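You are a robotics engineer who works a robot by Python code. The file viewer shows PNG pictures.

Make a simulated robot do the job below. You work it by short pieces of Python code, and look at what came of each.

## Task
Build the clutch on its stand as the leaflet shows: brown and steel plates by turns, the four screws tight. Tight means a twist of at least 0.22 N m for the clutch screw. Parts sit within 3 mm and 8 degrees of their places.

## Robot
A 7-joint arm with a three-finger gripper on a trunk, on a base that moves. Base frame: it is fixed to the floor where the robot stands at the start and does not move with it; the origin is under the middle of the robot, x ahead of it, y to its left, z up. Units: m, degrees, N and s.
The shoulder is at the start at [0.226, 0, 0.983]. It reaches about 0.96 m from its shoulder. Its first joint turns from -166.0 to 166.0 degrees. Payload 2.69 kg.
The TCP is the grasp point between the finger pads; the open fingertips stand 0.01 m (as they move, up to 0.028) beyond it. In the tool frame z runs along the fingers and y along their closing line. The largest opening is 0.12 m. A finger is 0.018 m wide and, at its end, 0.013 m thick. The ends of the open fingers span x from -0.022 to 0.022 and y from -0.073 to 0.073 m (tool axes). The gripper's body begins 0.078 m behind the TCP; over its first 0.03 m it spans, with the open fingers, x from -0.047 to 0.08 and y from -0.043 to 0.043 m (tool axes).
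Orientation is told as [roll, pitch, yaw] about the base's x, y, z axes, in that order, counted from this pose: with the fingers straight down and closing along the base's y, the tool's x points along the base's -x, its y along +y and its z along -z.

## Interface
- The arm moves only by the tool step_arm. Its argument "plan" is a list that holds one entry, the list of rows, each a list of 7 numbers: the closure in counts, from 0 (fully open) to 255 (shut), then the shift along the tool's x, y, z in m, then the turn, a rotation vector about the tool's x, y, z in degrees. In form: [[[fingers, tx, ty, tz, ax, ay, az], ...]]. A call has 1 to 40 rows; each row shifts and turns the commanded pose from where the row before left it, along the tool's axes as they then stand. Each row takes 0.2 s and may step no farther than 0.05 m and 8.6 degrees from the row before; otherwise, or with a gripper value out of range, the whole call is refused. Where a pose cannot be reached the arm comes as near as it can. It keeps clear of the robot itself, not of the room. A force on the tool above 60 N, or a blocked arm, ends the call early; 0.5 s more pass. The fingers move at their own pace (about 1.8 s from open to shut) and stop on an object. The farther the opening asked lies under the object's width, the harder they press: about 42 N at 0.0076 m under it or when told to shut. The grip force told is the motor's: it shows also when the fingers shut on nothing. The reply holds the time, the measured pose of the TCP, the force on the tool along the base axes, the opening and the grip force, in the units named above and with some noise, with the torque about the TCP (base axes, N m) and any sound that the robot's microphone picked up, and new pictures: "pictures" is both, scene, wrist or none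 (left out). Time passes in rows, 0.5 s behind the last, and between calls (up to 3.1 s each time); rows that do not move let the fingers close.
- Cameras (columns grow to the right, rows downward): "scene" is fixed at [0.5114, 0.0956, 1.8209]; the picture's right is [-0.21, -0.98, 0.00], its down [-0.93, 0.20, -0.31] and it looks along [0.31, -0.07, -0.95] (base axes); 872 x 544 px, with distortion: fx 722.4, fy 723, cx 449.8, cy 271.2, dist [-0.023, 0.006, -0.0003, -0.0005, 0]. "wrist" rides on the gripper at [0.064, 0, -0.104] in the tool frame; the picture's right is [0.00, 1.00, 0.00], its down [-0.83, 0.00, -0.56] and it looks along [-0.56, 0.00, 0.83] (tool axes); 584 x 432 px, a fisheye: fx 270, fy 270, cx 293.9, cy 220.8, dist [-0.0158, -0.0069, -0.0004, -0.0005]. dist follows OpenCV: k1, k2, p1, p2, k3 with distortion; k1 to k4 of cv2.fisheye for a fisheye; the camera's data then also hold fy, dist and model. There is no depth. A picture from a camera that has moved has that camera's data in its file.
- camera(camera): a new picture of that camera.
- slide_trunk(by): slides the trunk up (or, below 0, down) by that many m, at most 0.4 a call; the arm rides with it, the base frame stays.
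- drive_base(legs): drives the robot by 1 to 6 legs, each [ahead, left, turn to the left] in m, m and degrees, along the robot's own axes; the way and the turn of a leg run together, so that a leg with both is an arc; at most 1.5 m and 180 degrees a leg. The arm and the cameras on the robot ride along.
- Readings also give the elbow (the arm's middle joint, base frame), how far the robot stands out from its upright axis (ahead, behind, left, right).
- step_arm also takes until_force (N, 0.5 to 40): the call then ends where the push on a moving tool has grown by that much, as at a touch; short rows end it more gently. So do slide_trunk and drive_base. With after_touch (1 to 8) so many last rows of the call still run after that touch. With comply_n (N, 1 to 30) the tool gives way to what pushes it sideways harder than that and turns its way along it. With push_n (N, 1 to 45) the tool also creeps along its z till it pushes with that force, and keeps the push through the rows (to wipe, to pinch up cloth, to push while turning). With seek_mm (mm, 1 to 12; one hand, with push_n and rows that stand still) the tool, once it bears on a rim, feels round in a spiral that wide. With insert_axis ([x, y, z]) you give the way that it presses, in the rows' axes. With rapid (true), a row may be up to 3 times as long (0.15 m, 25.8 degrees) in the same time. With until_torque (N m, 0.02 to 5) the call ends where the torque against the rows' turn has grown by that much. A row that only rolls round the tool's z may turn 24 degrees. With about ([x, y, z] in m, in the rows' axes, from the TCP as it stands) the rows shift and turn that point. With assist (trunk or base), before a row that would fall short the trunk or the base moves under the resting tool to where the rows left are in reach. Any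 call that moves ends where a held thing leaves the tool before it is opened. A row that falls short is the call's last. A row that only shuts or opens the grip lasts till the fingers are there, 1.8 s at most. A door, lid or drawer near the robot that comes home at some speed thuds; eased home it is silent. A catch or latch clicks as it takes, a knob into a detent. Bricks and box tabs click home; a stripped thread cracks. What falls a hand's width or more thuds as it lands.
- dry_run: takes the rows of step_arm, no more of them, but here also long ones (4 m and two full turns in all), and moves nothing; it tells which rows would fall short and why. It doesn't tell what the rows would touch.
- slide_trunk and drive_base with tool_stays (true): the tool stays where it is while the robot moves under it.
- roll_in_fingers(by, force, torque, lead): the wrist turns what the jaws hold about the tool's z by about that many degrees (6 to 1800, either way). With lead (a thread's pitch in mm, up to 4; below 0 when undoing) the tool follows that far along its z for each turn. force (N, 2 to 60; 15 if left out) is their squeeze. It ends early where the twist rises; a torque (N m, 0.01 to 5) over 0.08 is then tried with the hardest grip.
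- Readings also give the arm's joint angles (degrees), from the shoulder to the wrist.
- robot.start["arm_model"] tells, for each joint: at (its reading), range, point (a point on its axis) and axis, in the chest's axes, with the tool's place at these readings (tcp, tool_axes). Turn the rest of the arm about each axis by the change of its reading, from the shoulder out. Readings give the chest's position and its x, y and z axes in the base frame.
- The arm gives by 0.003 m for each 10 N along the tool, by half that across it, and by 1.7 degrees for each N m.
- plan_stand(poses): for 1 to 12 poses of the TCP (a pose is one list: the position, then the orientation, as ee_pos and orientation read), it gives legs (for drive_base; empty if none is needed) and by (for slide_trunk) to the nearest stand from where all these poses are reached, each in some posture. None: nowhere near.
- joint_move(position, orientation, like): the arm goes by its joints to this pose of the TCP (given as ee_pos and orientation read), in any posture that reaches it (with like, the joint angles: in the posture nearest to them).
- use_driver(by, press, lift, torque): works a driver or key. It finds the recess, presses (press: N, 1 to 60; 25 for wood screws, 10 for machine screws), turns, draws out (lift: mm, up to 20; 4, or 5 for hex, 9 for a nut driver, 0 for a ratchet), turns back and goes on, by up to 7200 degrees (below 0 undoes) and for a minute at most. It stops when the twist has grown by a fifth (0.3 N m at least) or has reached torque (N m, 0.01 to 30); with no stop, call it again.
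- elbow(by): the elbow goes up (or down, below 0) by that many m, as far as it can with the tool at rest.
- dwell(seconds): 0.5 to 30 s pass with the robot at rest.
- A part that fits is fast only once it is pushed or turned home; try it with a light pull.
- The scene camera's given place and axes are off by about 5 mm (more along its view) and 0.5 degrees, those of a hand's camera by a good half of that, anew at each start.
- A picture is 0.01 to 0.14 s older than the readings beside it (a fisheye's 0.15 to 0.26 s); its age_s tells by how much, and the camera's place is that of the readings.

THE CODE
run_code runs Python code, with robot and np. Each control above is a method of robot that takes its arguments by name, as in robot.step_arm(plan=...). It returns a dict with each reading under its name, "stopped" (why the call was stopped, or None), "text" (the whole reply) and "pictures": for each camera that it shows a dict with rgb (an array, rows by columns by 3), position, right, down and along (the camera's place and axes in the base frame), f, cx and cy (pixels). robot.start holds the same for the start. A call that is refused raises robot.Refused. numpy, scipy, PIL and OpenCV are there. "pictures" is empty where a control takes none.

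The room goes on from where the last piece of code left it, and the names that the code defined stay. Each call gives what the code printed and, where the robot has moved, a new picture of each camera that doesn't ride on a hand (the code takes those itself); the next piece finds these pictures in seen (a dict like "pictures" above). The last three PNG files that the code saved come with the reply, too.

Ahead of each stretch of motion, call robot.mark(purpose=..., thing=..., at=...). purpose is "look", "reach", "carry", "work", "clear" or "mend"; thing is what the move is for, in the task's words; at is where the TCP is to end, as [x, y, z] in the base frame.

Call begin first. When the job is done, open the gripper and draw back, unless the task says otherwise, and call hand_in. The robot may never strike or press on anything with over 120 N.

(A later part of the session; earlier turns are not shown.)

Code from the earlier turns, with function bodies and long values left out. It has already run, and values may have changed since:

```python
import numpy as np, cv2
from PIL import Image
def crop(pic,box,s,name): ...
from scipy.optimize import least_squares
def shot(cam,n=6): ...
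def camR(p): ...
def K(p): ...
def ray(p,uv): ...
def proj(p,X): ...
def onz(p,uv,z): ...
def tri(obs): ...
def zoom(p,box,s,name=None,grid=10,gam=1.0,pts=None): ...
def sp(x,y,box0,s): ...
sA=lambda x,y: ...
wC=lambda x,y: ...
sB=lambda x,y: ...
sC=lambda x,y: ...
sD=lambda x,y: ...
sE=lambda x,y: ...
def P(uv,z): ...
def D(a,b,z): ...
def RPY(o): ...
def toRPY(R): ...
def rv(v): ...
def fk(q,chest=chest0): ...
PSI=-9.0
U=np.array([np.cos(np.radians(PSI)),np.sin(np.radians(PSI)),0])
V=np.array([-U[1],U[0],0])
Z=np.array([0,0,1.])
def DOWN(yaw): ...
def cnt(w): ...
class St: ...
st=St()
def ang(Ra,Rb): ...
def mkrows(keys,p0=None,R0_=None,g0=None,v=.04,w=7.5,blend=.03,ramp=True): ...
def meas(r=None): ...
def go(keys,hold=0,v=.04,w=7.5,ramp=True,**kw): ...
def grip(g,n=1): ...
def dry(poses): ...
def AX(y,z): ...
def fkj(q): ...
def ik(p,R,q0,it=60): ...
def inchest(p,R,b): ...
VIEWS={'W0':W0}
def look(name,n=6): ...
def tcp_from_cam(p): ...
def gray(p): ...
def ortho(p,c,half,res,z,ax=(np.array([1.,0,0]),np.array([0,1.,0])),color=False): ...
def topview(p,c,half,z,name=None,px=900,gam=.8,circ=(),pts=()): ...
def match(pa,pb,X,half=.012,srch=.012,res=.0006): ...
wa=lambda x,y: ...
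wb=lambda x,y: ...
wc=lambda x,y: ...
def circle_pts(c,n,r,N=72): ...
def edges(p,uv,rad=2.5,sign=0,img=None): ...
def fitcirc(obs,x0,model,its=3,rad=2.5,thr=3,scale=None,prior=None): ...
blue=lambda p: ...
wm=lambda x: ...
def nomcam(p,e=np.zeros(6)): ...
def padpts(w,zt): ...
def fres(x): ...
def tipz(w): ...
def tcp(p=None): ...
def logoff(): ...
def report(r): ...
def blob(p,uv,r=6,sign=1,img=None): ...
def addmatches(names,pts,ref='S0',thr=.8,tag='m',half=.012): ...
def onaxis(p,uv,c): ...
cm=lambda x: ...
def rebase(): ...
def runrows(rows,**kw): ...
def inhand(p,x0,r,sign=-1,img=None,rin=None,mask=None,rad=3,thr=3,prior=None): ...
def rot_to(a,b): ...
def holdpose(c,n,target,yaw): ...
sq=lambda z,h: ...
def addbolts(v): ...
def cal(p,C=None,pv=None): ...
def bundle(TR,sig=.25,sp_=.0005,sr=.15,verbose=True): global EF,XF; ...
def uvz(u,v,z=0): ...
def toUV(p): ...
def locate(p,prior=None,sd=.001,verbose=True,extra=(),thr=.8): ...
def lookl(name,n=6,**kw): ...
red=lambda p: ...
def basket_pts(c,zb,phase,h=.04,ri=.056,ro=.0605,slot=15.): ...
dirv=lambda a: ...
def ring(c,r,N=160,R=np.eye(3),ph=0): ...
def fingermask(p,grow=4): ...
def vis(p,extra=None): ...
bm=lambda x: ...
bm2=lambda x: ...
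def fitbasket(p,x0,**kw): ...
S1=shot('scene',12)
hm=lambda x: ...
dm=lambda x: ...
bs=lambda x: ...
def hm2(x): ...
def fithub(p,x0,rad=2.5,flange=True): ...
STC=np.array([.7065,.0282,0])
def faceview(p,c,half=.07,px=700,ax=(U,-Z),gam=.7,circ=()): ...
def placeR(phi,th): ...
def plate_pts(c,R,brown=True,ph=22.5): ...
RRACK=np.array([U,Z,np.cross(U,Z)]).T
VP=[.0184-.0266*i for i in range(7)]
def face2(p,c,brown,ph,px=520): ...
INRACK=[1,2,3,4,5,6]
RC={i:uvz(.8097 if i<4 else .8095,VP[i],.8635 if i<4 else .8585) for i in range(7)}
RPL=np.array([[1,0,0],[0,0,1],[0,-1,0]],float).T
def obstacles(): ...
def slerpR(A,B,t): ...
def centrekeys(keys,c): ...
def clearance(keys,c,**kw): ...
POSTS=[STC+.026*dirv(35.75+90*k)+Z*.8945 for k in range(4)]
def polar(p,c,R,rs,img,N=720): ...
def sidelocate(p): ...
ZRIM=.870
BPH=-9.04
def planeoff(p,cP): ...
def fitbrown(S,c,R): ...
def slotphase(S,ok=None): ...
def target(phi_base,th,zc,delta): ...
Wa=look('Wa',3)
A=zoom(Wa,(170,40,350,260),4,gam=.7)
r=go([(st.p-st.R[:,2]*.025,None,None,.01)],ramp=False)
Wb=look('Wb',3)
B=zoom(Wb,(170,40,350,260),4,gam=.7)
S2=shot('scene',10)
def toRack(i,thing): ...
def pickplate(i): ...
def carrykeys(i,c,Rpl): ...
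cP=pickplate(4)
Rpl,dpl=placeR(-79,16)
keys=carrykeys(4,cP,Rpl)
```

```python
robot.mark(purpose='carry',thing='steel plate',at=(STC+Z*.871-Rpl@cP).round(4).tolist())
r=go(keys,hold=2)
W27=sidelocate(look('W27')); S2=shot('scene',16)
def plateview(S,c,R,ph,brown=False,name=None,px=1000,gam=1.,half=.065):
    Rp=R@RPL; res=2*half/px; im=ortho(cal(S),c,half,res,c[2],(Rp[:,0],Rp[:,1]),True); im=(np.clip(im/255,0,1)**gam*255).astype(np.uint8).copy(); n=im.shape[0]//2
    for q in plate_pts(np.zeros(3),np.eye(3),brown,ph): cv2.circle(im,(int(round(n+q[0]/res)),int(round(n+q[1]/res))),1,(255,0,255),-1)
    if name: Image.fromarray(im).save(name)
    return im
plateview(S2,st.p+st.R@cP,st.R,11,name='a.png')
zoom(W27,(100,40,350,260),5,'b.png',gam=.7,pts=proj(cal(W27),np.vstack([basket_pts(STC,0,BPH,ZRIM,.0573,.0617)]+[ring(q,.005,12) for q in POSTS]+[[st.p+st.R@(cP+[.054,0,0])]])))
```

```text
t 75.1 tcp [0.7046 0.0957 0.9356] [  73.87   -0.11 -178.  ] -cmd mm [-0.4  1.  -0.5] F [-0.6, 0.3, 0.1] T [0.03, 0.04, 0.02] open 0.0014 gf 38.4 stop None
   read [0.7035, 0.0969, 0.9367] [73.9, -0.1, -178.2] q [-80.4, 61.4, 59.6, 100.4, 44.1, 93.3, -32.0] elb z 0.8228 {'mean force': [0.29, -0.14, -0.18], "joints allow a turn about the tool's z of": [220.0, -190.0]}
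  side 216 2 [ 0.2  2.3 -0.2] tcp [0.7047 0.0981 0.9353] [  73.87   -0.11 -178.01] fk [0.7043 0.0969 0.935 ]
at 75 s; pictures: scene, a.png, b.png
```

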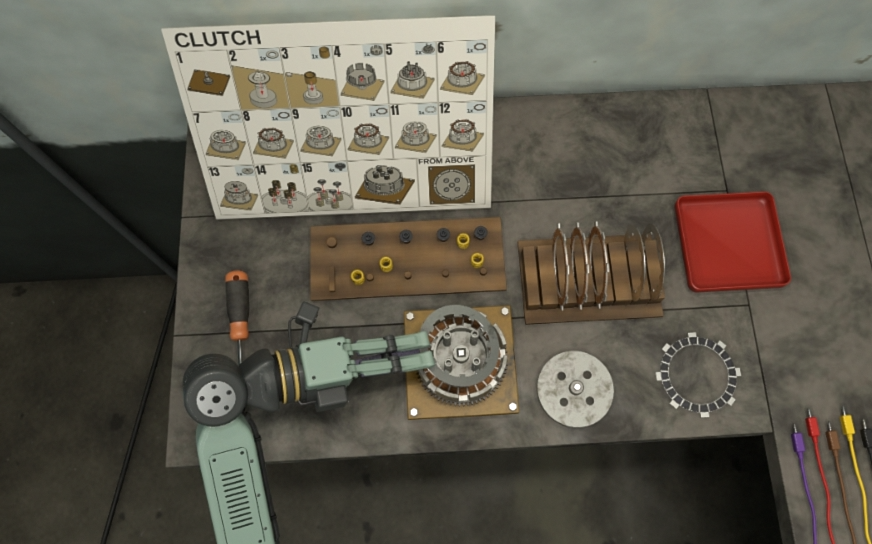

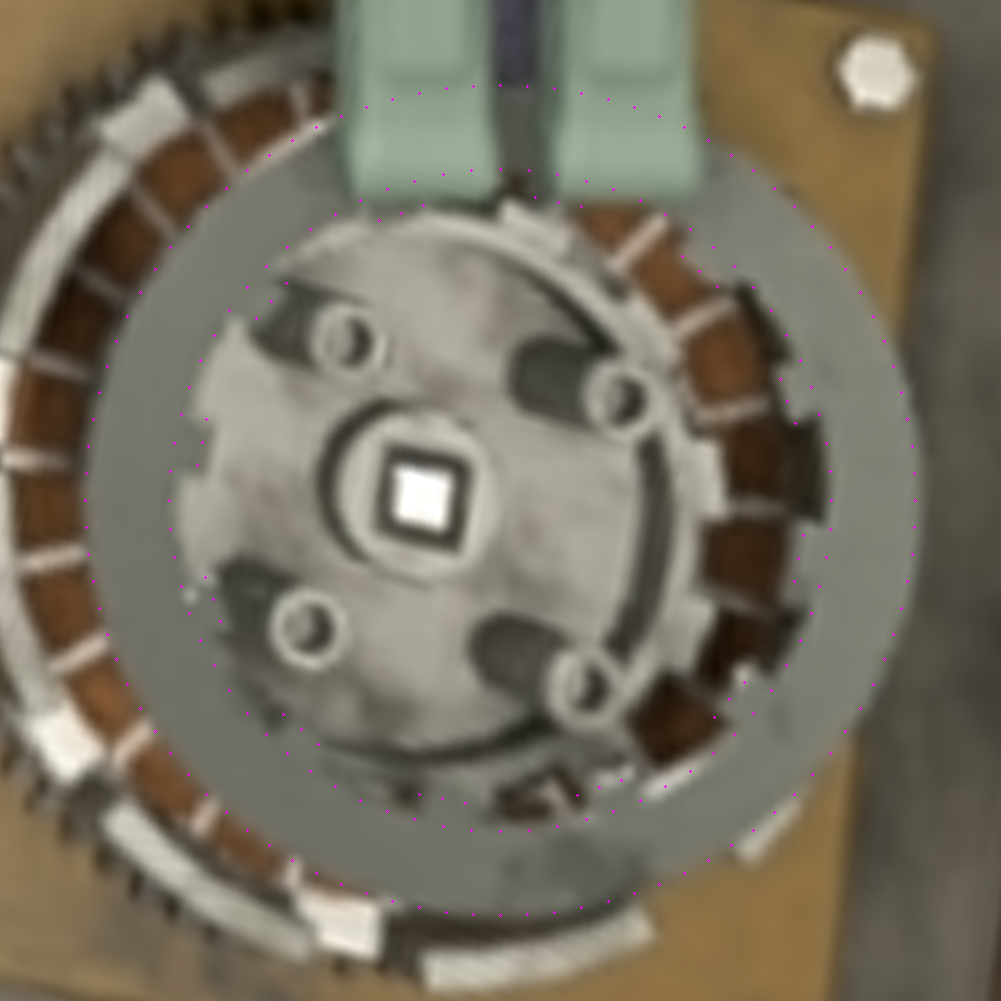

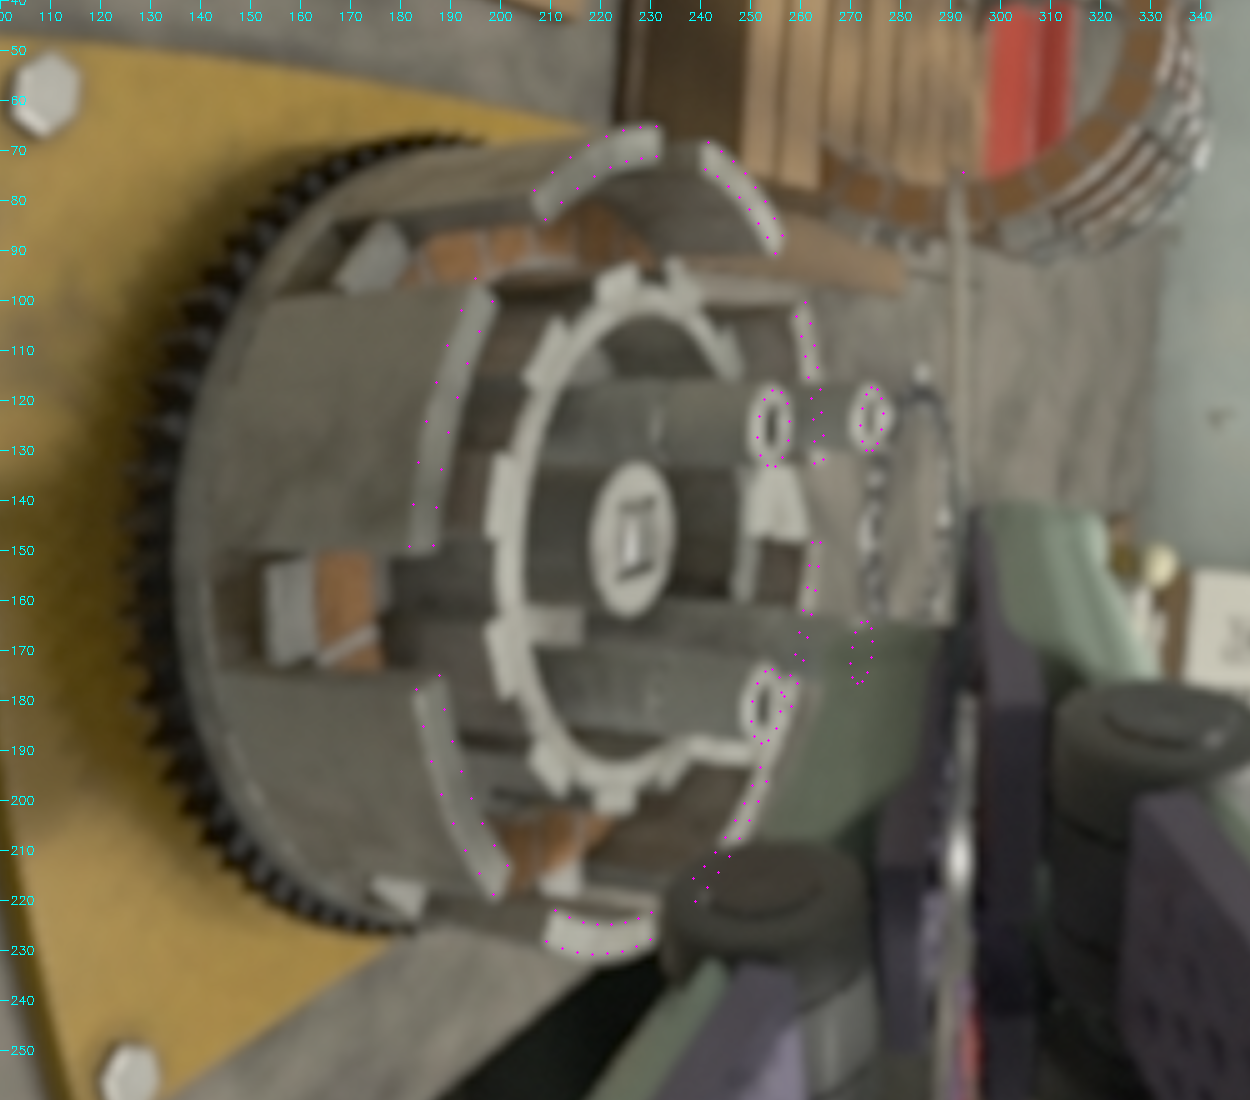

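```python
def steelmask(a,b,x):
    r=np.hypot(a-x[0],b-x[1]); t=np.degrees(np.arctan2(b-x[1],a-x[0])); s=np.abs(np.radians((t-x[2]+15)%30-15))*r; sg=lambda d:1/(1+np.exp(-np.clip(d/.00035,-30,30)))
    return sg(x[3]-r)*np.maximum(sg(r-x[4]),sg(r-x[5])*sg(x[6]-s))
def fitsteel(S,c,R,ph,shape=None,name=None):
    Rp=R@RPL; top=c+R[:,1]*.0007; res=.0004; half=.06; im=ortho(cal(S),top,half,res,top[2],(Rp[:,0],Rp[:,1]),True); n=im.shape[0]//2; g=np.arange(-n,n+1)*res; a,b=np.meshgrid(g,g); r=np.hypot(a,b)
    free=~((b<-.034)&(np.abs(a)<.029)); band=free&(r>.046)&(r<.051)
    A=np.c_[np.ones(a.size),a.ravel(),b.ravel(),(a*a-b*b).ravel(),(a*b).ravel()]; co=np.linalg.lstsq(A[band.ravel()],im[band],rcond=None)[0]; col=(A@co).reshape(im.shape)
    # background seen just outside the outline; the share of steel is judged against it
    dist=np.linalg.norm(im-col,axis=2); big=cv2.GaussianBlur(cv2.dilate(dist.astype(np.float32),np.ones((7,7))),(0,0),1.5); sh=1-np.clip(dist/np.maximum(big,25),0,1); w=np.clip(big/40,0,1)**2*free*(r>.036)*(r<.058)
    m=w>.05; sh0=shape or(.054,.043,.0393,.0035)
    f=lambda x:(steelmask(a[m],b[m],np.r_[x[:3],sh0] if shape else x)-sh[m])*w[m]
    best=min((least_squares(f,[0,0,ph+d]+([] if shape else list(sh0)),x_scale=([.001,.001,1]+([] if shape else[.001]*4)),loss='soft_l1',f_scale=.3) for d in(-4,0,4)),key=lambda o:o.cost); x=best.x; print('steel fit',x)
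    if name:
        k=6; big_=cv2.resize(np.clip(im,0,255).astype(np.uint8),None,fx=k/2,fy=k/2,interpolation=cv2.INTER_CUBIC); gg=(np.arange(big_.shape[0])+.5)/(k/2)-.5; gg=(gg-n)*res; aa,bb=np.meshgrid(gg,gg)
        cs,_=cv2.findContours((steelmask(aa,bb,np.r_[x[:3],sh0] if shape else x)>.5).astype(np.uint8),cv2.RETR_LIST,cv2.CHAIN_APPROX_NONE)
        for cc in cs: big_[cc[::5,0,1],cc[::5,0,0]]=(255,0,255)
        Image.fromarray(big_).save(name)
    return c+Rp@[x[0],x[1],0],x[2],x
cw,ph,xs_=fitsteel(S2,st.p+st.R@cP,st.R,10,name='a.png'); print(cw,st.R.T@(cw-st.p))
Sb=VIEWS['S1']; 
def hubpose(S):
    m=lambda x:[ring(np.r_[x[0],x[1],.8945]+.026*dirv(x[2]+90*k),.003,24) for k in range(4)]
    return fitcirc([(S,i,1,None,None) for i in range(4)],[*STC[:2],35.75],m,rad=1.5)
xhp=hubpose(S2)
```

```text
steel fit [ 0.0001 -0.0005  9.4122  0.0544  0.042   0.0383  0.0039]
[0.7065 0.0321 0.9163] [-0.0005 -0.      0.0687]
fit [ 0.7065  0.0282 35.3997] med px 0.11 n [24, 24, 24, 23]
at 75 s; pictures: a.png
```

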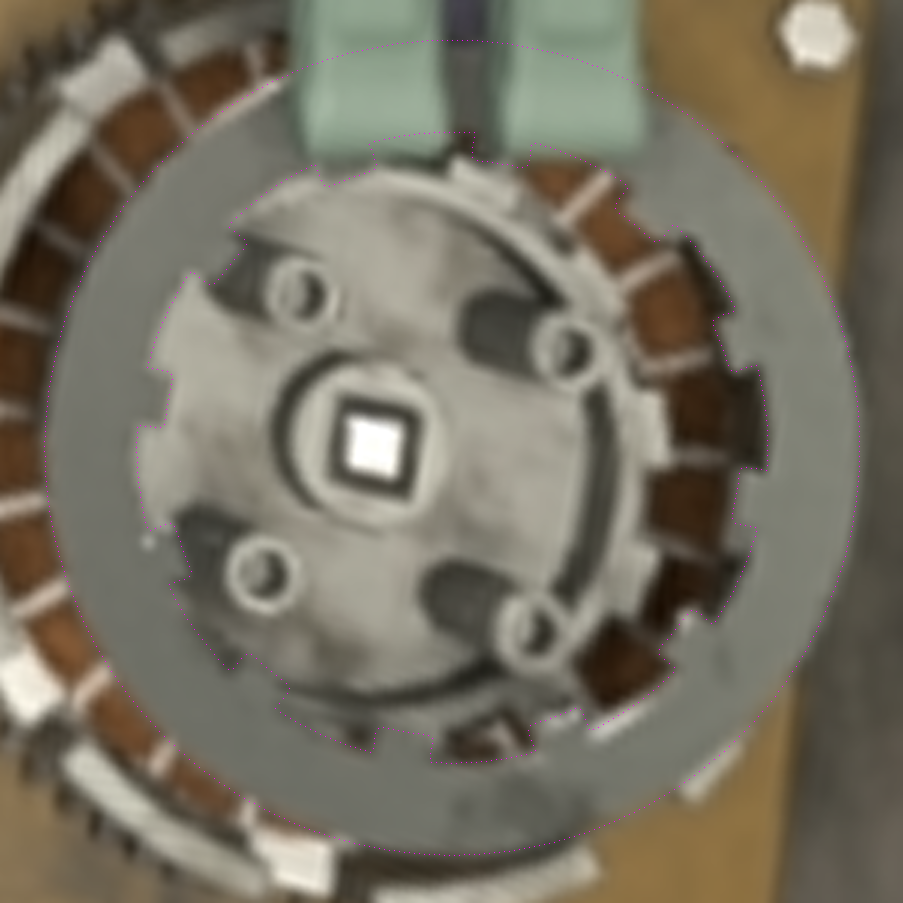

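```python
SH=(.0544,.042,.0383,.0039); HUBPH=35.4
cP=st.R.T@(cw-st.p)
pt,Rt,dpl=target(HUBPH-135+ph*1.03,16,.8718,.0015); print(pt,toRPY(Rt))
r=go([(pt+Z*.026,Rt,None,.012),(pt,Rt,None,.005)],ramp=False,until_force=3)
W28=sidelocate(look('W28')); S2=shot('scene',16)
cw,ph2,_=fitsteel(S2,st.p+st.R@cP,st.R,ph,SH,'b.png'); td=st.R@RPL@dirv(ph2+90)
print('centre',cw,'rel',np.array([(cw-STC)@dpl,(cw-STC)@np.cross(Z,dpl)])*1e3,'in hand',st.R.T@(cw-st.p),'tooth az',np.degrees(np.arctan2(td[1],td[0])))
zoom(W28,(170,40,350,260),5,'a.png',gam=.7,pts=proj(cal(W28),np.vstack([basket_pts(STC,0,BPH,ZRIM,.0573,.0617)]+[ring(q,.005,12) for q in POSTS])))
```

```text
[0.7069 0.0928 0.8907] [  74.        0.     -179.9055]
t 77.3 tcp [0.7066 0.0913 0.8911] [  73.84   -0.17 -179.97] -cmd mm [-0.2 -1.5  0.4] F [0.5, 0.1, -0.5] T [0.06, 0.02, -0.01] open 0.0014 gf 37.4 stop None
   read [0.7064, 0.0925, 0.891] [74.0, -0.1, 180.0] q [-80.4, 57.9, 62.8, 99.3, 47.1, 95.0, -27.7] elb z 0.8036 {"joints allow a turn about the tool's z of": [210.0, -200.0]}
  side 113 1 [ 0.7 -0.1  0.4] tcp [0.7074 0.0911 0.8916] [  73.87   -0.17 -179.95] fk [0.7071 0.0911 0.8913]
steel fit [ 0.0001 -0.0014  9.6611]
centre [0.707  0.0265 0.8729] rel [1.7291 0.4502] in hand [-0.0005 -0.      0.0673] tooth az -100.04727456347082
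at 77 s; pictures: scene, b.png, a.png
```

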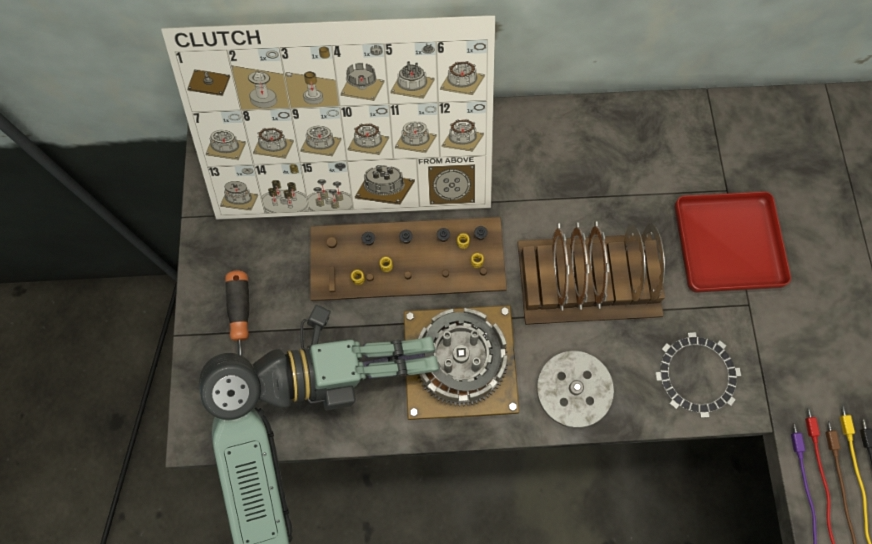

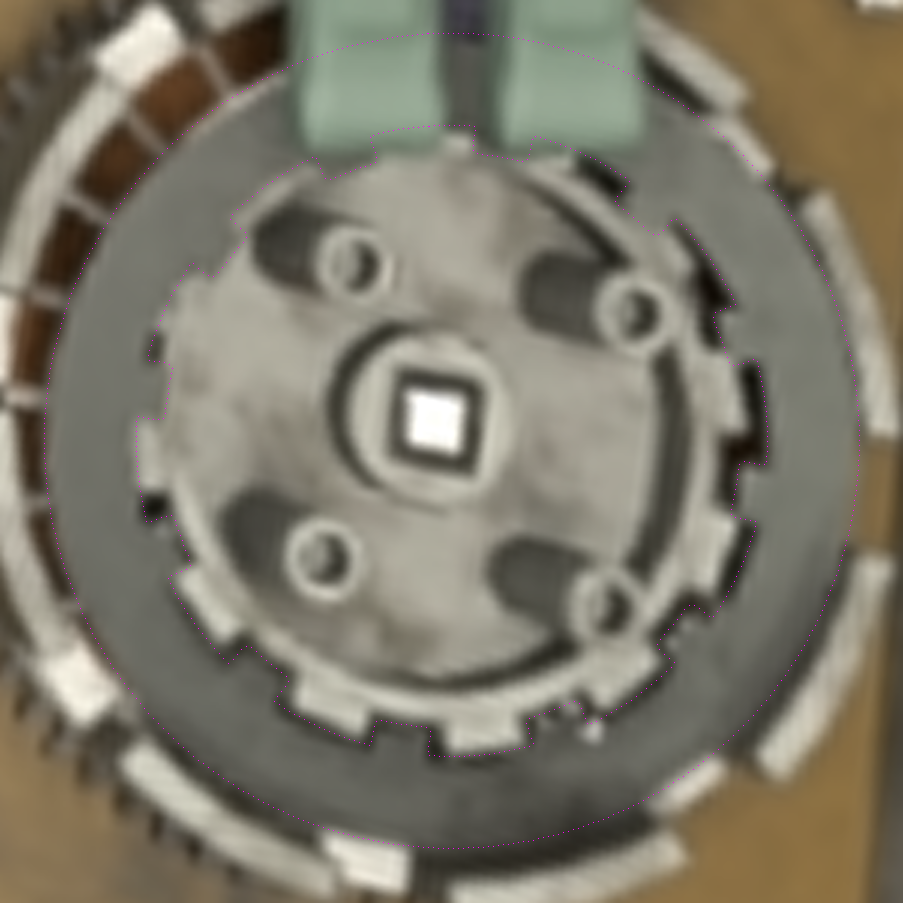

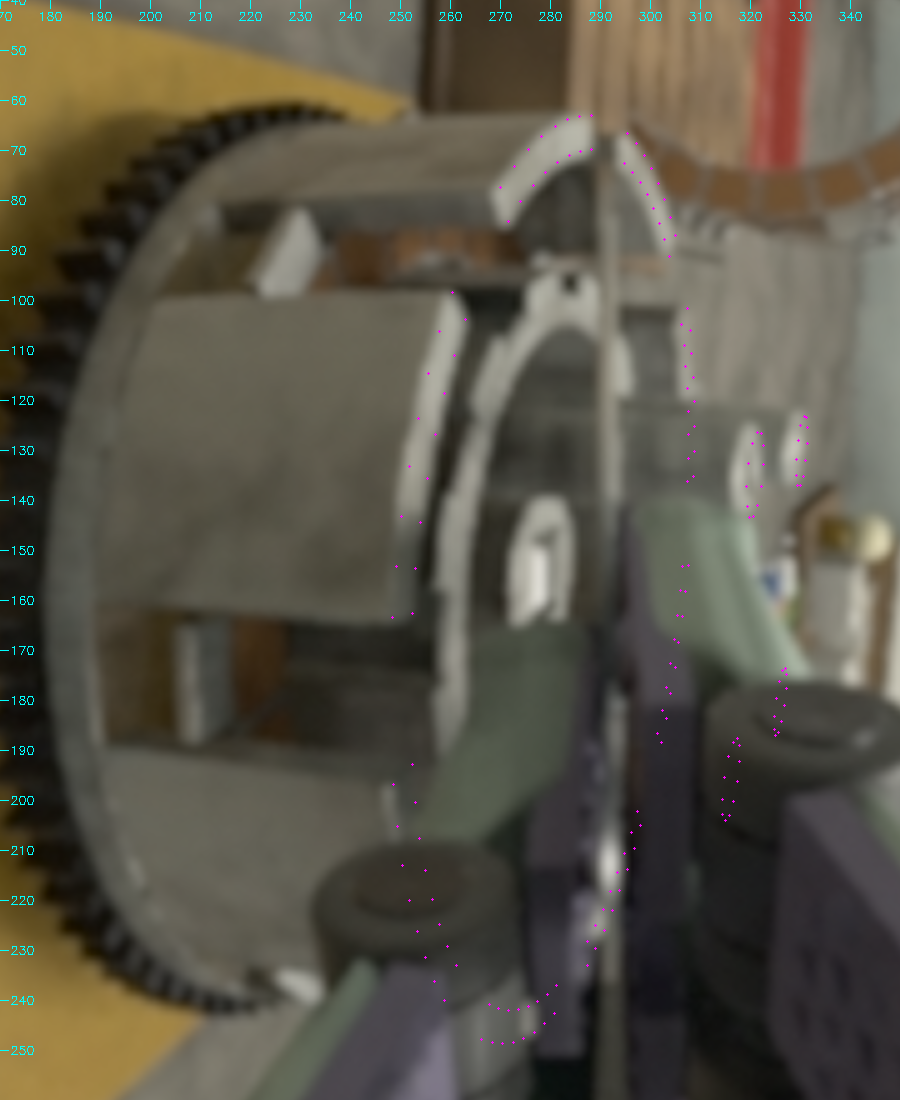

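```python
def release(thing,w,ztop):
    robot.mark(purpose='clear',thing=thing,at=(st.p-st.R[:,2]*.025).round(4).tolist())
    r=grip(cnt(w))
    Wa=look('Wa',3); A=zoom(Wa,(170,40,350,260),4,gam=.7)
    r=go([(st.p-st.R[:,2]*.025,None,None,.01)],ramp=False)
    Wb=look('Wb',5); B=zoom(Wb,(170,40,350,260),4,gam=.7); Image.fromarray(np.hstack([A,B])).save('a.png')
    S=shot('scene',10); topview(cal(S),STC,.075,ztop,'b.png',px=900,gam=1,circ=[(STC,.0545)])
    if 'sound' in r['text'] or 'heard' in r['text']: print(r['text'])
    return S
S3=release('steel plate',.0065,.851)
```

```text
t 78.2 tcp [0.7066 0.0895 0.8928] [  73.93   -0.04 -179.91] -cmd mm [-0.8 -1.7  1.2] F [-0.2, -0.4, -0.2] T [-0.02, 0.03, -0.02] open 0.0071 gf 0.9 stop None
   read [0.7065, 0.0893, 0.8916] [73.9, 0.0, -179.9] q [-80.6, 57.8, 62.8, 99.6, 47.2, 94.9, -27.7] elb z 0.8044 {'mean force': [0.04, 1.12, 1.63], "joints allow a turn about the tool's z of": [210.0, -200.0]}
t 79.3 tcp [0.7061 0.1143 0.9004] [  73.91   -0.08 -179.91] -cmd mm [-1.3 -0.9  1.9] F [-0.1, -0.8, 0.6] T [-0.02, -0.03, -0.03] open 0.0068 gf 0.0 stop None
   read [0.7067, 0.1142, 0.8996] [73.9, 0.0, -180.0] q [-80.5, 59.5, 61.4, 96.1, 45.6, 97.6, -26.6] elb z 0.8131 {"joints allow a turn about the tool's z of": [210.0, -200.0]}
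at 79 s; pictures: scene, a.png, b.png
```

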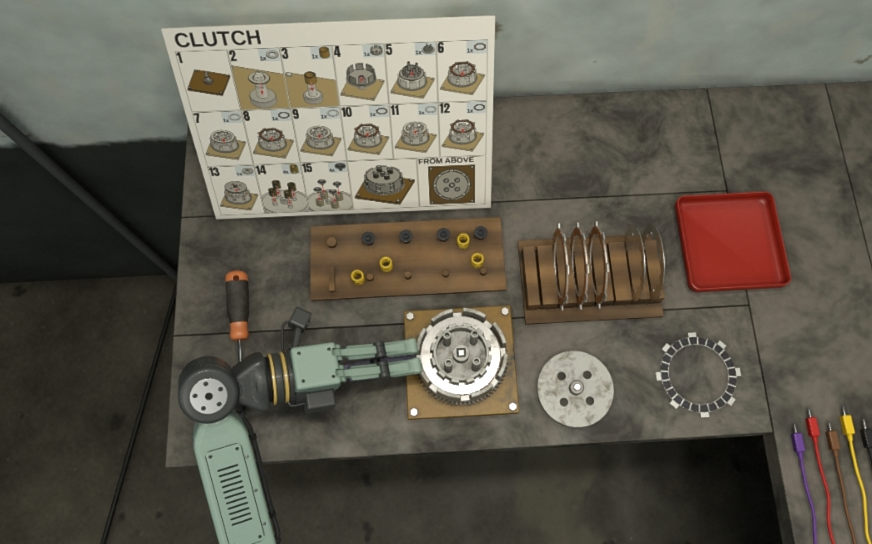

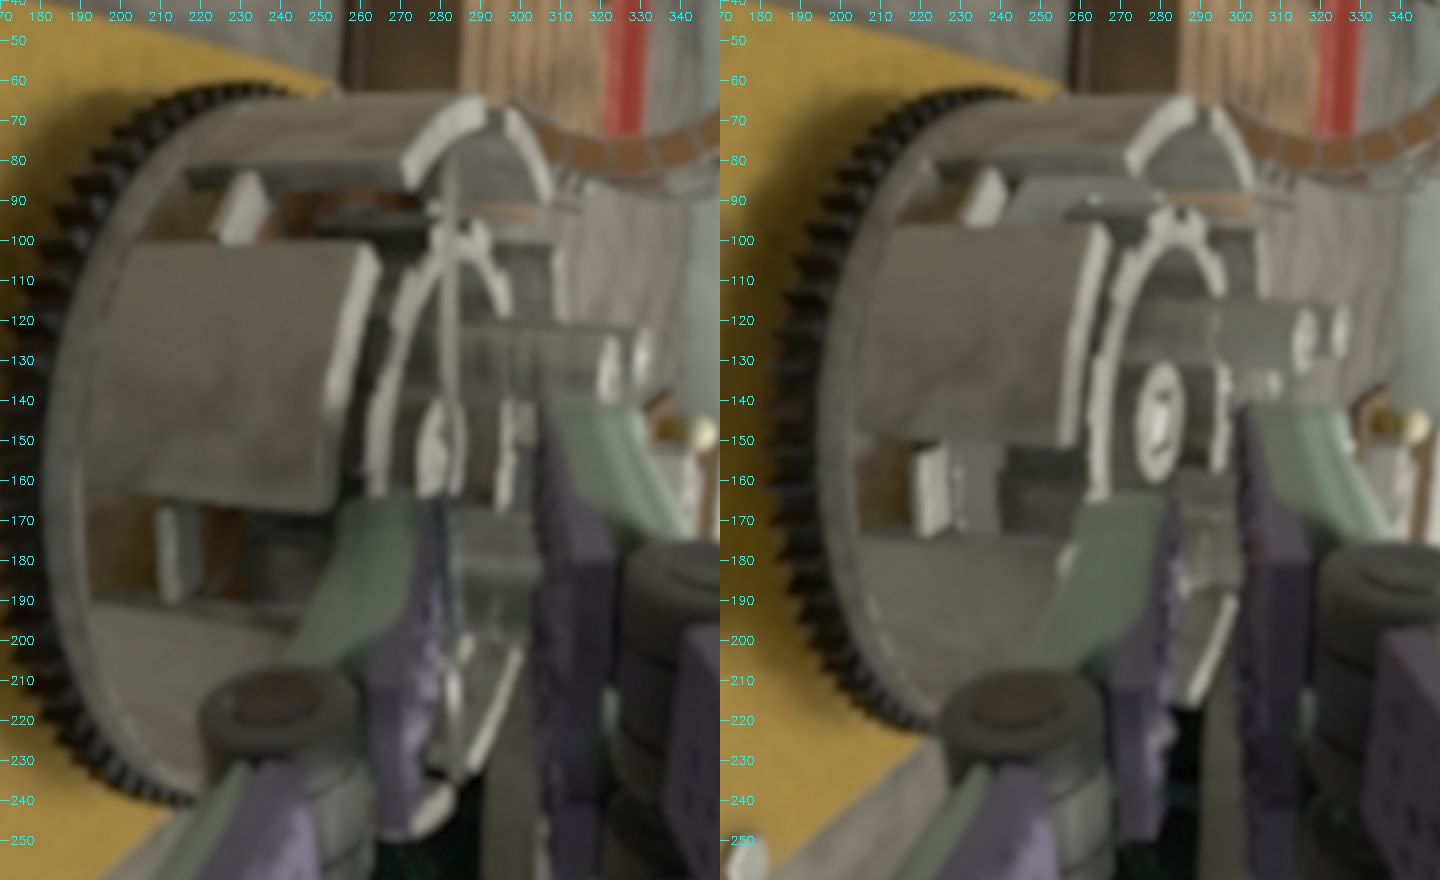

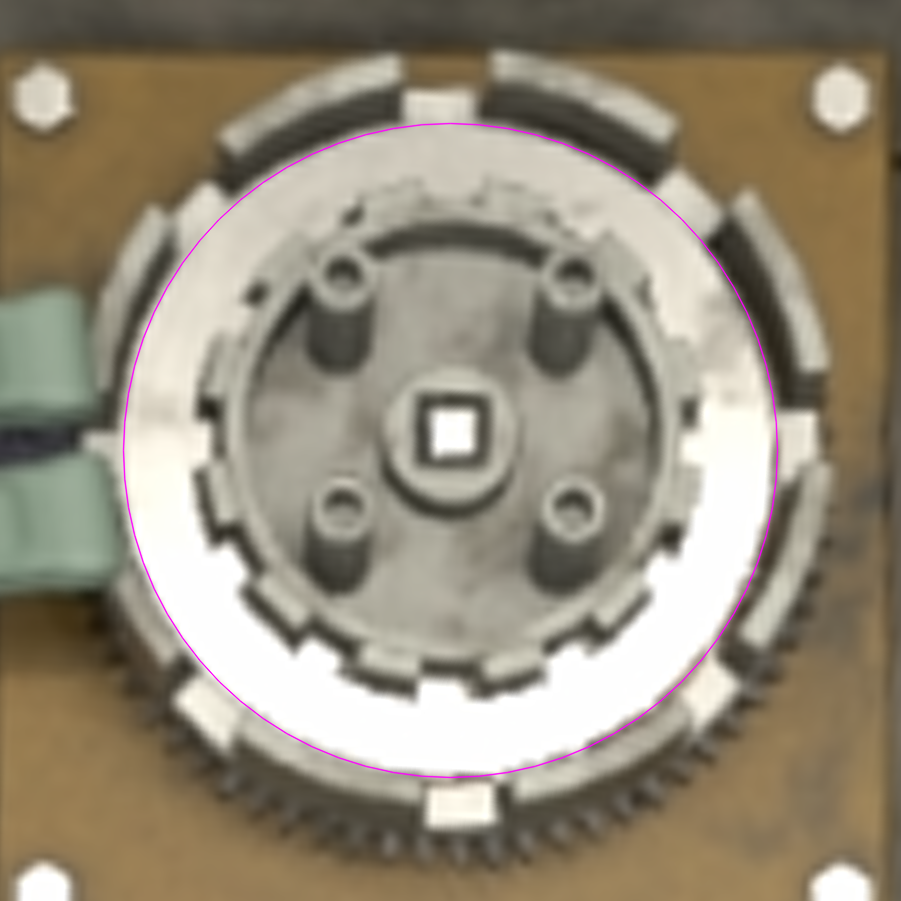

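```python
def basketphase(S,ph0):
    """from the slot sides at the wall tops on the far side, which stand against the stand's yellow"""
    img=blue(S); t,v=polar(S,STC+Z*ZRIM,np.eye(3),[.0585,.0595,.0605],img,1440); d=np.gradient(v); est=[]
    for k in(-1,0,1):
        for s in(-1,1):
            a0=ph0+45*k+s*7.5; idx=np.where(np.abs((t-a0+180)%360-180)<3.2)[0]; idx=idx[np.argsort((t[idx]-a0+180)%360)]; w=np.clip(d[idx]*s,0,None)**3
            est.append(ph0+np.sum(w*((t[idx]-a0+180)%360-180))/w.sum())
    print('basket phase',np.round(est,1),round(np.mean(est),2)); return float(np.mean(est))
basketphase(S1,-9.04); BPH=basketphase(S3,-7.8)
W29=toRack(1,'brown plate')
```

```text
basket phase [-9.3 -9.5 -9.1 -9.  -8.5 -9. ] -9.07
basket phase [-7.6 -8.  -7.5 -7.8 -7.4 -7.8] -7.7
t 82.4 tcp [ 0.7996 -0.1344  0.9545] [  0.35   0.28 171.05] -cmd mm [ 1.1  0.4 -2.5] F [0.2, -0.3, 0.0] T [0.01, 0.0, 0.0] open 0.0137 gf 0.0 stop None
   read [0.798, -0.1338, 0.9541] [0.4, 0.2, 171.0] q [-33.5, 109.3, 78.1, 90.2, 70.2, 100.7, -51.6] elb z 1.1047 {'mean force': [0.02, -0.25, -0.03], "joints allow a turn about the tool's z of": [220.0, -120.0]}
  locate n 34 inl 25 med 0.29 shift mm [-0.5 -0.6  0.5] [0.09 0.03 0.1 ] sd [0.32 0.34 0.25]
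  vis tcp [ 0.799 -0.135  0.955] [  0.26   0.24 171.15]
hand [ 0.8102 -0.0083  0.955 ]
at 82 s; pictures: scene, a.png
```

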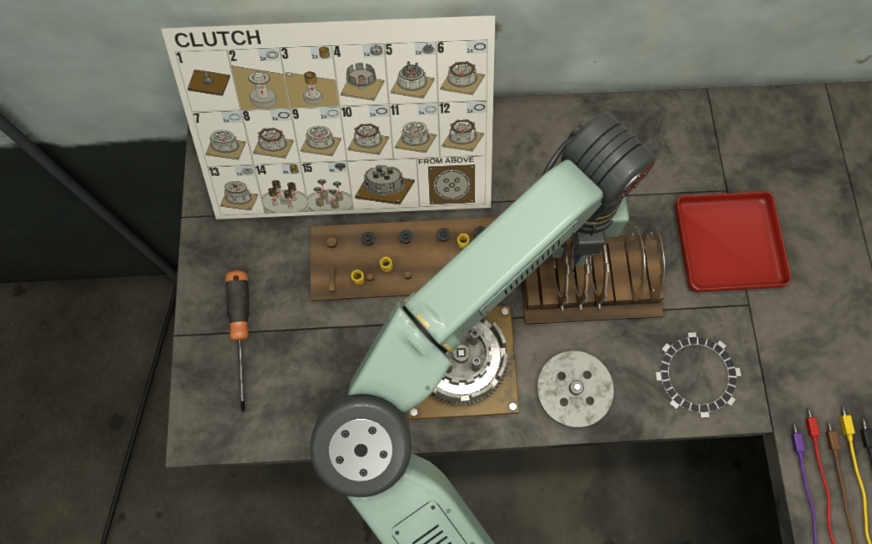

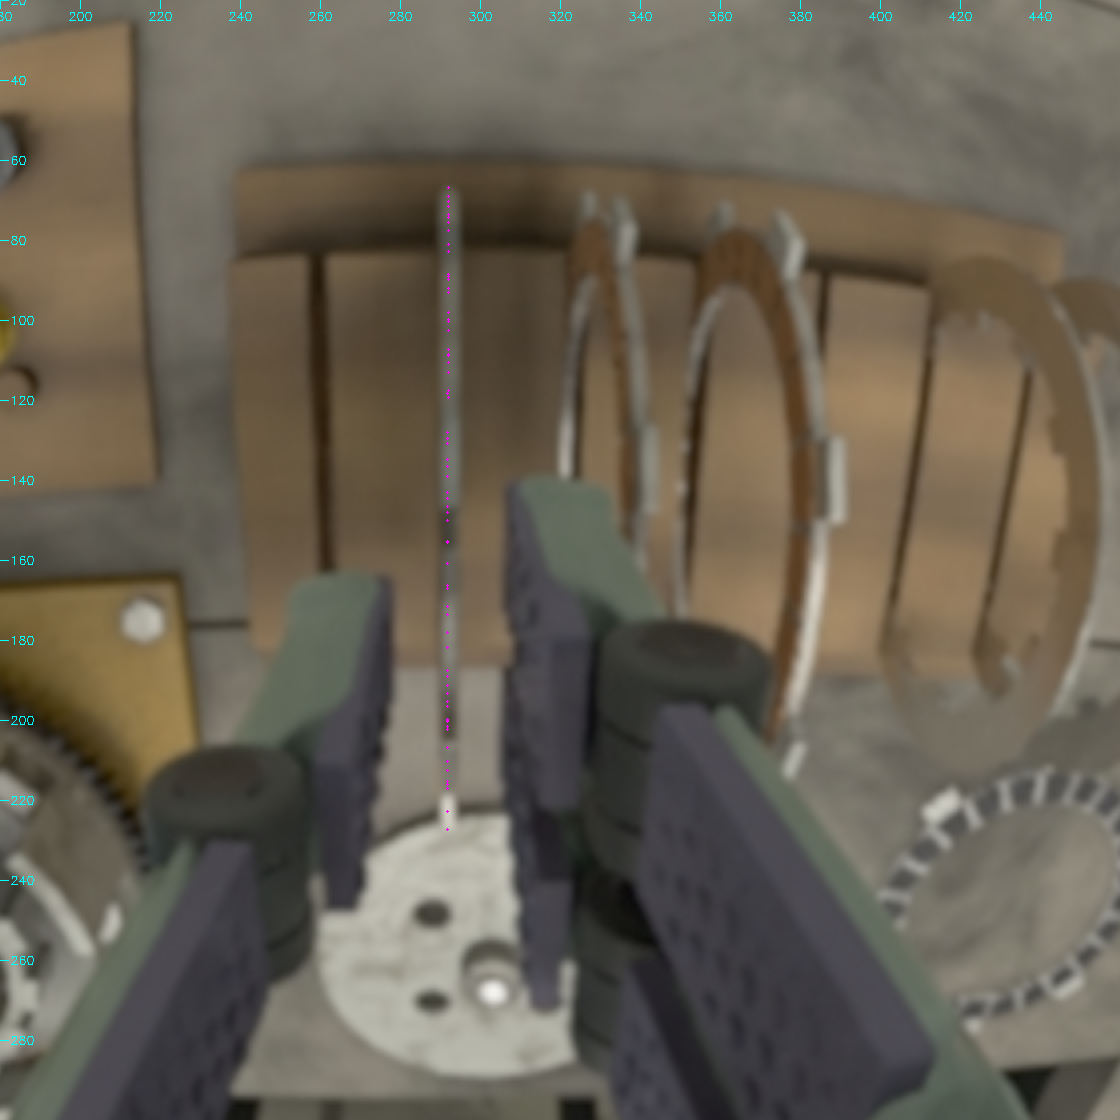

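```python
def carryplate(i,phi,th,thing):
    global cP,ph,cw
    cP=pickplate(i)
    if cP is None or not(.0008<st.r['opening']<.004): print('no grip'); return False
    Rpl,_=placeR(phi-(PSI-.1),th); keys=carrykeys(i,cP,Rpl)
    robot.mark(purpose='carry',thing=thing,at=(STC+Z*.873-Rpl@cP).round(4).tolist())
    r=go(keys,hold=2)
    w=sidelocate(look('Wc%d'%i)); S=shot('scene',14)
    if i<4: cw,ph=fitbrown(S,st.p+st.R@cP,st.R); plateview(S,cw+st.R[:,1]*.0013,st.R,ph,True,'a.png',px=800)
    else: cw,ph,_=fitsteel(S,st.p+st.R@cP,st.R,10,SH,'a.png')
    cP=st.R.T@(cw-st.p); print('centre',cw,'in hand',cP,'phase',ph); return not r['stopped']
def lowerplate(i,th,zc,delta):
    global dpl
    phi=BPH-67.5+(ph-22.5) if i<4 else HUBPH-135+ph*1.03
    pt,Rt,dpl=target(phi,th,zc,delta)
    r=go([(pt+Z*.026,Rt,None,.012),(pt,Rt,None,.005)],ramp=False,until_force=3)
    return checkplate(i)
def checkplate(i):
    w=sidelocate(look('Wl%d'%i)); S=shot('scene',14)
    if i<4: c,p2=fitbrown(S,st.p+st.R@cP,st.R); topview(cal(S),STC,.075,ZRIM,'b.png',px=900,gam=1); want=BPH-90; 
    else: c,p2,_=fitsteel(S,st.p+st.R@cP,st.R,ph,SH,'b.png'); want=HUBPH-135
    az=np.degrees(np.arctan2(st.R[1,2],st.R[0,2]))-p2
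    print('centre',c,'rel mm',np.array([(c-STC)@dpl,(c-STC)@np.cross(Z,dpl)])*1e3,'turn error',az-want)
    zoom(w,(170,40,350,260),4,'a.png',gam=.7); return c
carryplate(1,BPH-67.2,16.5,'brown plate')
```

```text
t 83.7 tcp [ 0.7978 -0.1336  0.9345] [ -0.04   0.38 170.61] -cmd mm [-0.6  1.2  1. ] F [0.2, 0.7, -0.7] T [0.03, 0.02, 0.05] open 0.0135 gf 0.1 stop None
   read [0.7984, -0.1334, 0.934] [0.0, 0.3, 170.3] q [-33.9, 108.0, 79.5, 92.1, 71.6, 99.2, -51.8] elb z 1.0984 {"joints allow a turn about the tool's z of": [220.0, -120.0]}
t 84.6 tcp [ 0.7988 -0.1334  0.9347] [ -0.14   0.3  170.81] -cmd mm [0.3 1.4 1.2] F [-0.8, 0.6, -0.1] T [-0.02, -0.02, 0.17] open 0.0027 gf 38.5 stop None
   read [0.7986, -0.1335, 0.9338] [-0.1, 0.3, 170.8] q [-33.9, 108.0, 79.5, 92.1, 71.6, 99.2, -52.1] elb z 1.0984 {'mean force': [0.17, -0.35, 0.0], "joints allow a turn about the tool's z of": [220.0, -120.0]}
  locate n 36 inl 27 med 0.3 shift mm [-0.1 -1.3 -0.9] [ 0.   -0.03  0.07] sd [0.29 0.32 0.25]
  vis tcp [ 0.7987 -0.1348  0.9338] [ -0.15   0.33 170.88]
in hand [-0.0007  0.      0.0703]
16 rows; clearance mm (plate,hand) [(1, 12), (1, 14), (17, 33), (32, 54), (38, 72), (45, 90), (52, 104), (60, 96), (67, 85), (60, 75), (55, 68), (51, 60), (43, 51), (33, 42), (21, 33), (15, 29)]
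t 88.3 tcp [0.6907 0.0932 0.9389] [  73.15   -0.3  -165.14] -cmd mm [ 1.1 -0.2  1.9] F [0.0, -0.6, -0.8] T [0.01, 0.01, -0.02] open 0.0027 gf 38.2 stop None
   read [0.6886, 0.0939, 0.9384] [73.2, -0.1, -165.2] q [-88.3, 56.3, 58.8, 112.5, 51.7, 85.1, -42.0] elb z 0.7996 {'mean force': [-0.11, 0.26, -0.53], "joints allow a turn about the tool's z of": [230.0, -180.0]}
  side 234 2 [-1.1  1.8 -0.6] tcp [0.6895 0.095  0.9383] [  73.16   -0.31 -165.17] fk [0.6889 0.0939 0.9368]
fit [-0.0009  0.0003  0.044   0.0544] med px 0.1 n [125, 119]
centre [0.7052 0.0293 0.9179] in hand [-0.0015 -0.      0.0706] phase 22.978045280142076
at 88 s; pictures: scene, a.png
```

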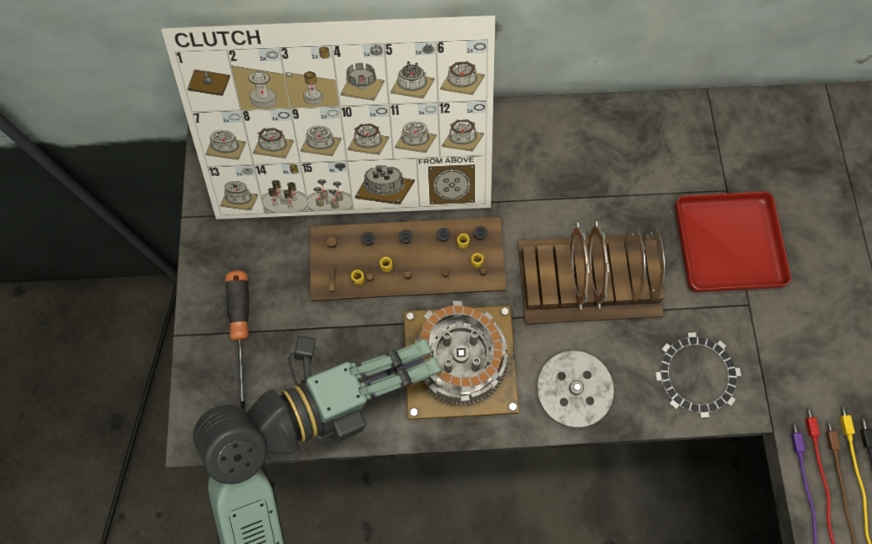

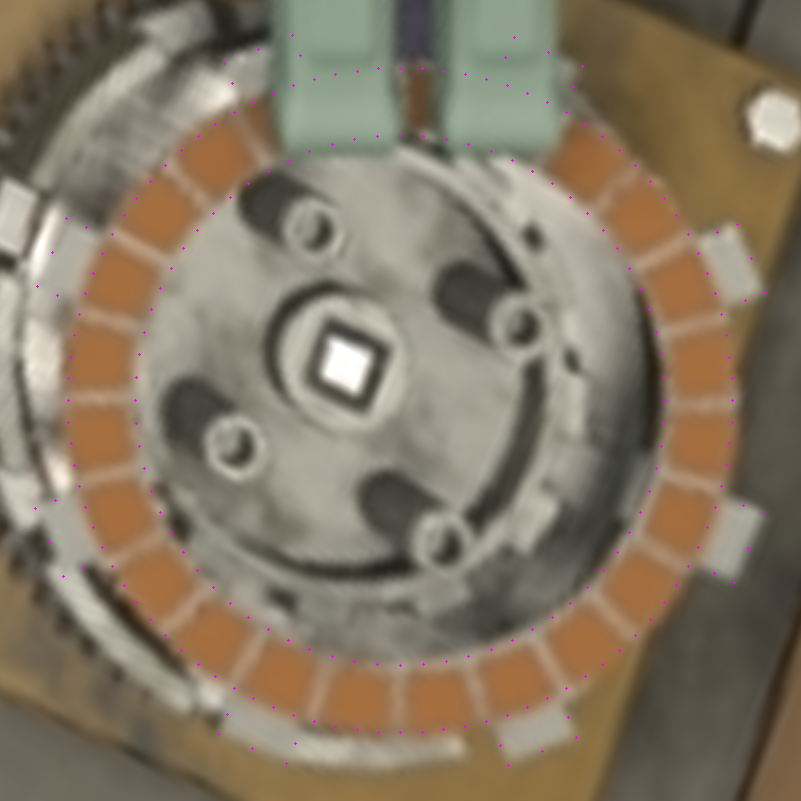

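```python
def ok(c,lo=.0006,hi=.0026): 
    d=(c-STC)@dpl; l=(c-STC)@np.cross(Z,dpl); return st.r['stopped'] is None and lo<d<hi and abs(l)<.0009
c=lowerplate(1,16.5,.873,.0010)
if ok(c): S3=release('brown plate',.008,.854); BPH=basketphase(S3,BPH)
else: print('held: check')
```

```text
t 90.7 tcp [0.6912 0.0922 0.8936] [  73.97   -0.11 -164.66] -cmd mm [ 0.7 -0.7  0.5] F [0.4, -0.8, 0.6] T [0.02, -0.01, -0.02] open 0.0027 gf 38.4 stop None
   read [0.6905, 0.0926, 0.8936] [74.0, 0.0, -164.8] q [-90.9, 50.9, 63.0, 112.7, 55.6, 85.9, -37.8] elb z 0.7677 {"joints allow a turn about the tool's z of": [220.0, -190.0]}
  side 105 2 [-0.2  1.2 -1.8] tcp [0.6909 0.0935 0.8917] [  73.98   -0.09 -164.67] fk [0.6904 0.0931 0.891 ]
fit [ 0.0003 -0.0002  0.0442  0.0546] med px 0.1 n [125, 125]
centre [0.7076 0.0279 0.8723] rel mm [0.6157 0.961 ] turn error -0.12134686038218945
held: check
at 91 s; pictures: scene, b.png, a.png
```

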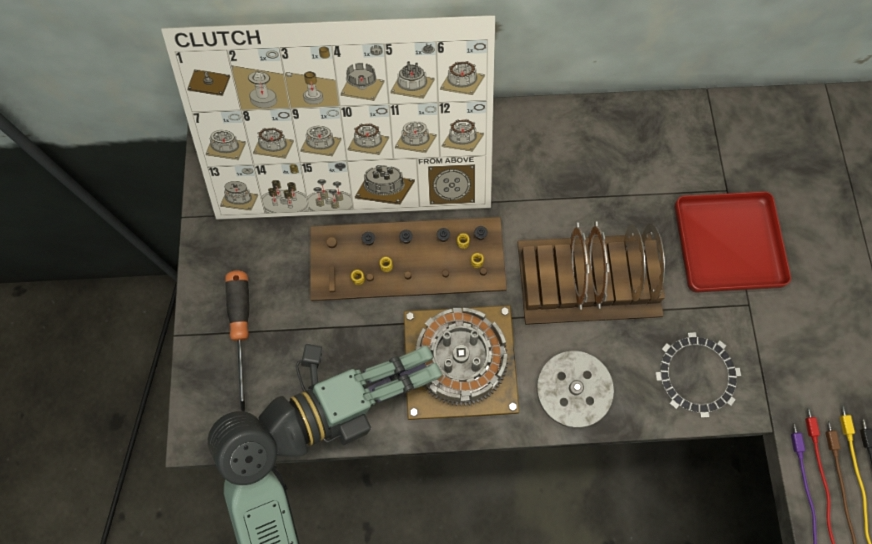

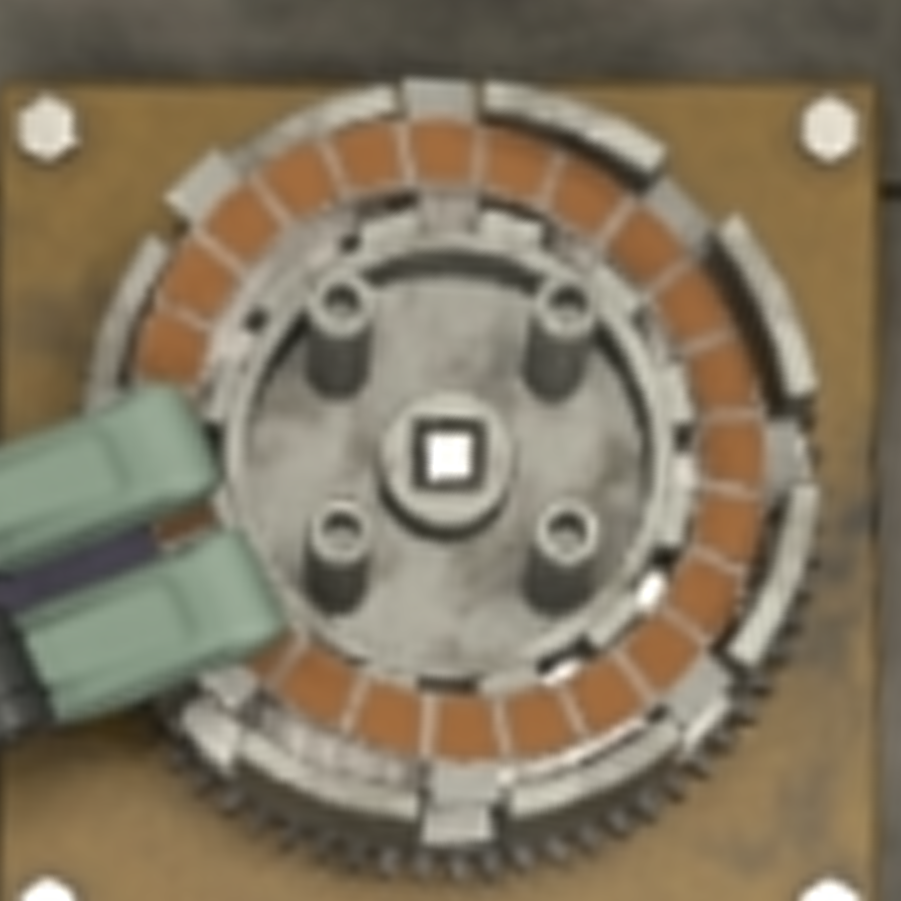

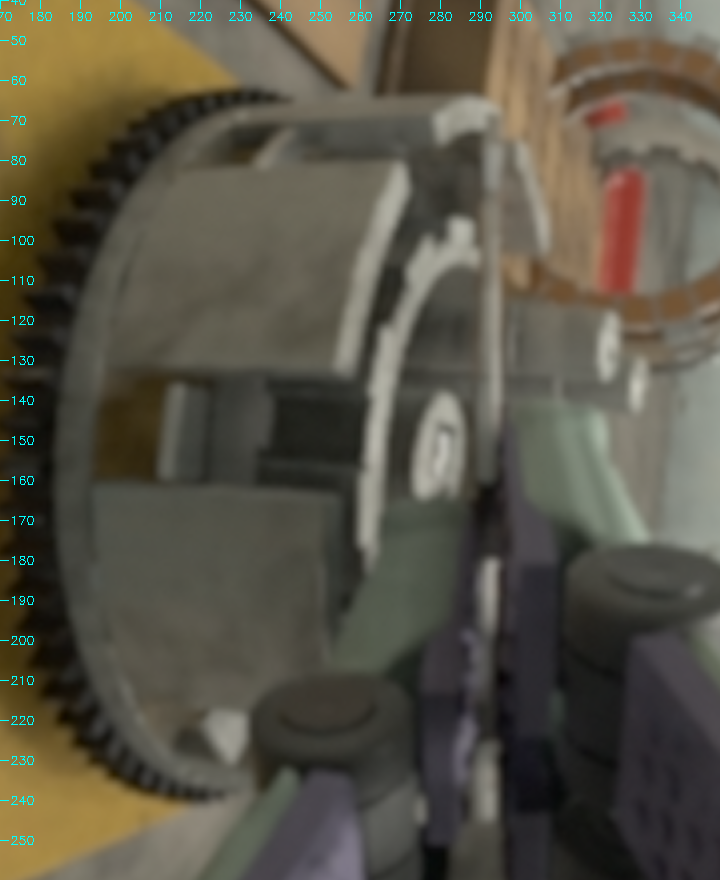

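```python
def trim(c,delta,dz=0):
    d=STC+dpl*delta-c; d[2]=dz; return go([(st.p+d,None,None,.003)],ramp=False)
r=trim(c,.0012,.0012)
S3=release('brown plate',.008,.854); BPH=basketphase(S3,BPH)
```

```text
t 91.0 tcp [0.6908 0.0915 0.8934] [  73.76   -0.08 -164.71] -cmd mm [ 0.7 -1.2  0.4] F [-0.6, 0.3, 0.3] T [-0.02, 0.02, -0.01] open 0.0027 gf 38.9 stop None
   read [0.6907, 0.0923, 0.8931] [73.9, 0.0, -164.7] q [-90.8, 51.0, 62.9, 112.8, 55.5, 85.9, -38.0] elb z 0.7677 {"joints allow a turn about the tool's z of": [220.0, -190.0]}
t 91.8 tcp [0.6909 0.0914 0.8934] [  73.75   -0.06 -164.7 ] -cmd mm [ 0.7 -1.3  0.5] F [0.7, -1.0, -0.5] T [-0.02, -0.02, -0.01] open 0.008 gf 0.2 stop None
   read [0.6907, 0.0923, 0.8931] [73.9, 0.0, -164.7] q [-90.8, 51.0, 62.9, 112.8, 55.6, 85.8, -38.0] elb z 0.7677 {'mean force': [-0.32, -0.51, -0.3], "joints allow a turn about the tool's z of": [220.0, -190.0]}
t 92.9 tcp [0.6832 0.1129 0.9021] [  73.77    0.05 -164.67] -cmd mm [-0.6 -2.9  2.3] F [0.6, -0.8, 0.0] T [-0.01, -0.01, 0.03] open 0.008 gf 0.2 stop None
   read [0.6828, 0.1145, 0.9023] [73.9, 0.1, -164.7] q [-91.8, 52.2, 61.3, 110.8, 53.4, 88.2, -37.2] elb z 0.7752 {"joints allow a turn about the tool's z of": [220.0, -190.0]}
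basket phase [-7.1 -7.4 -7.1 -7.5 -7.  -7. ] -7.17
at 93 s; pictures: scene, a.png, b.png
```

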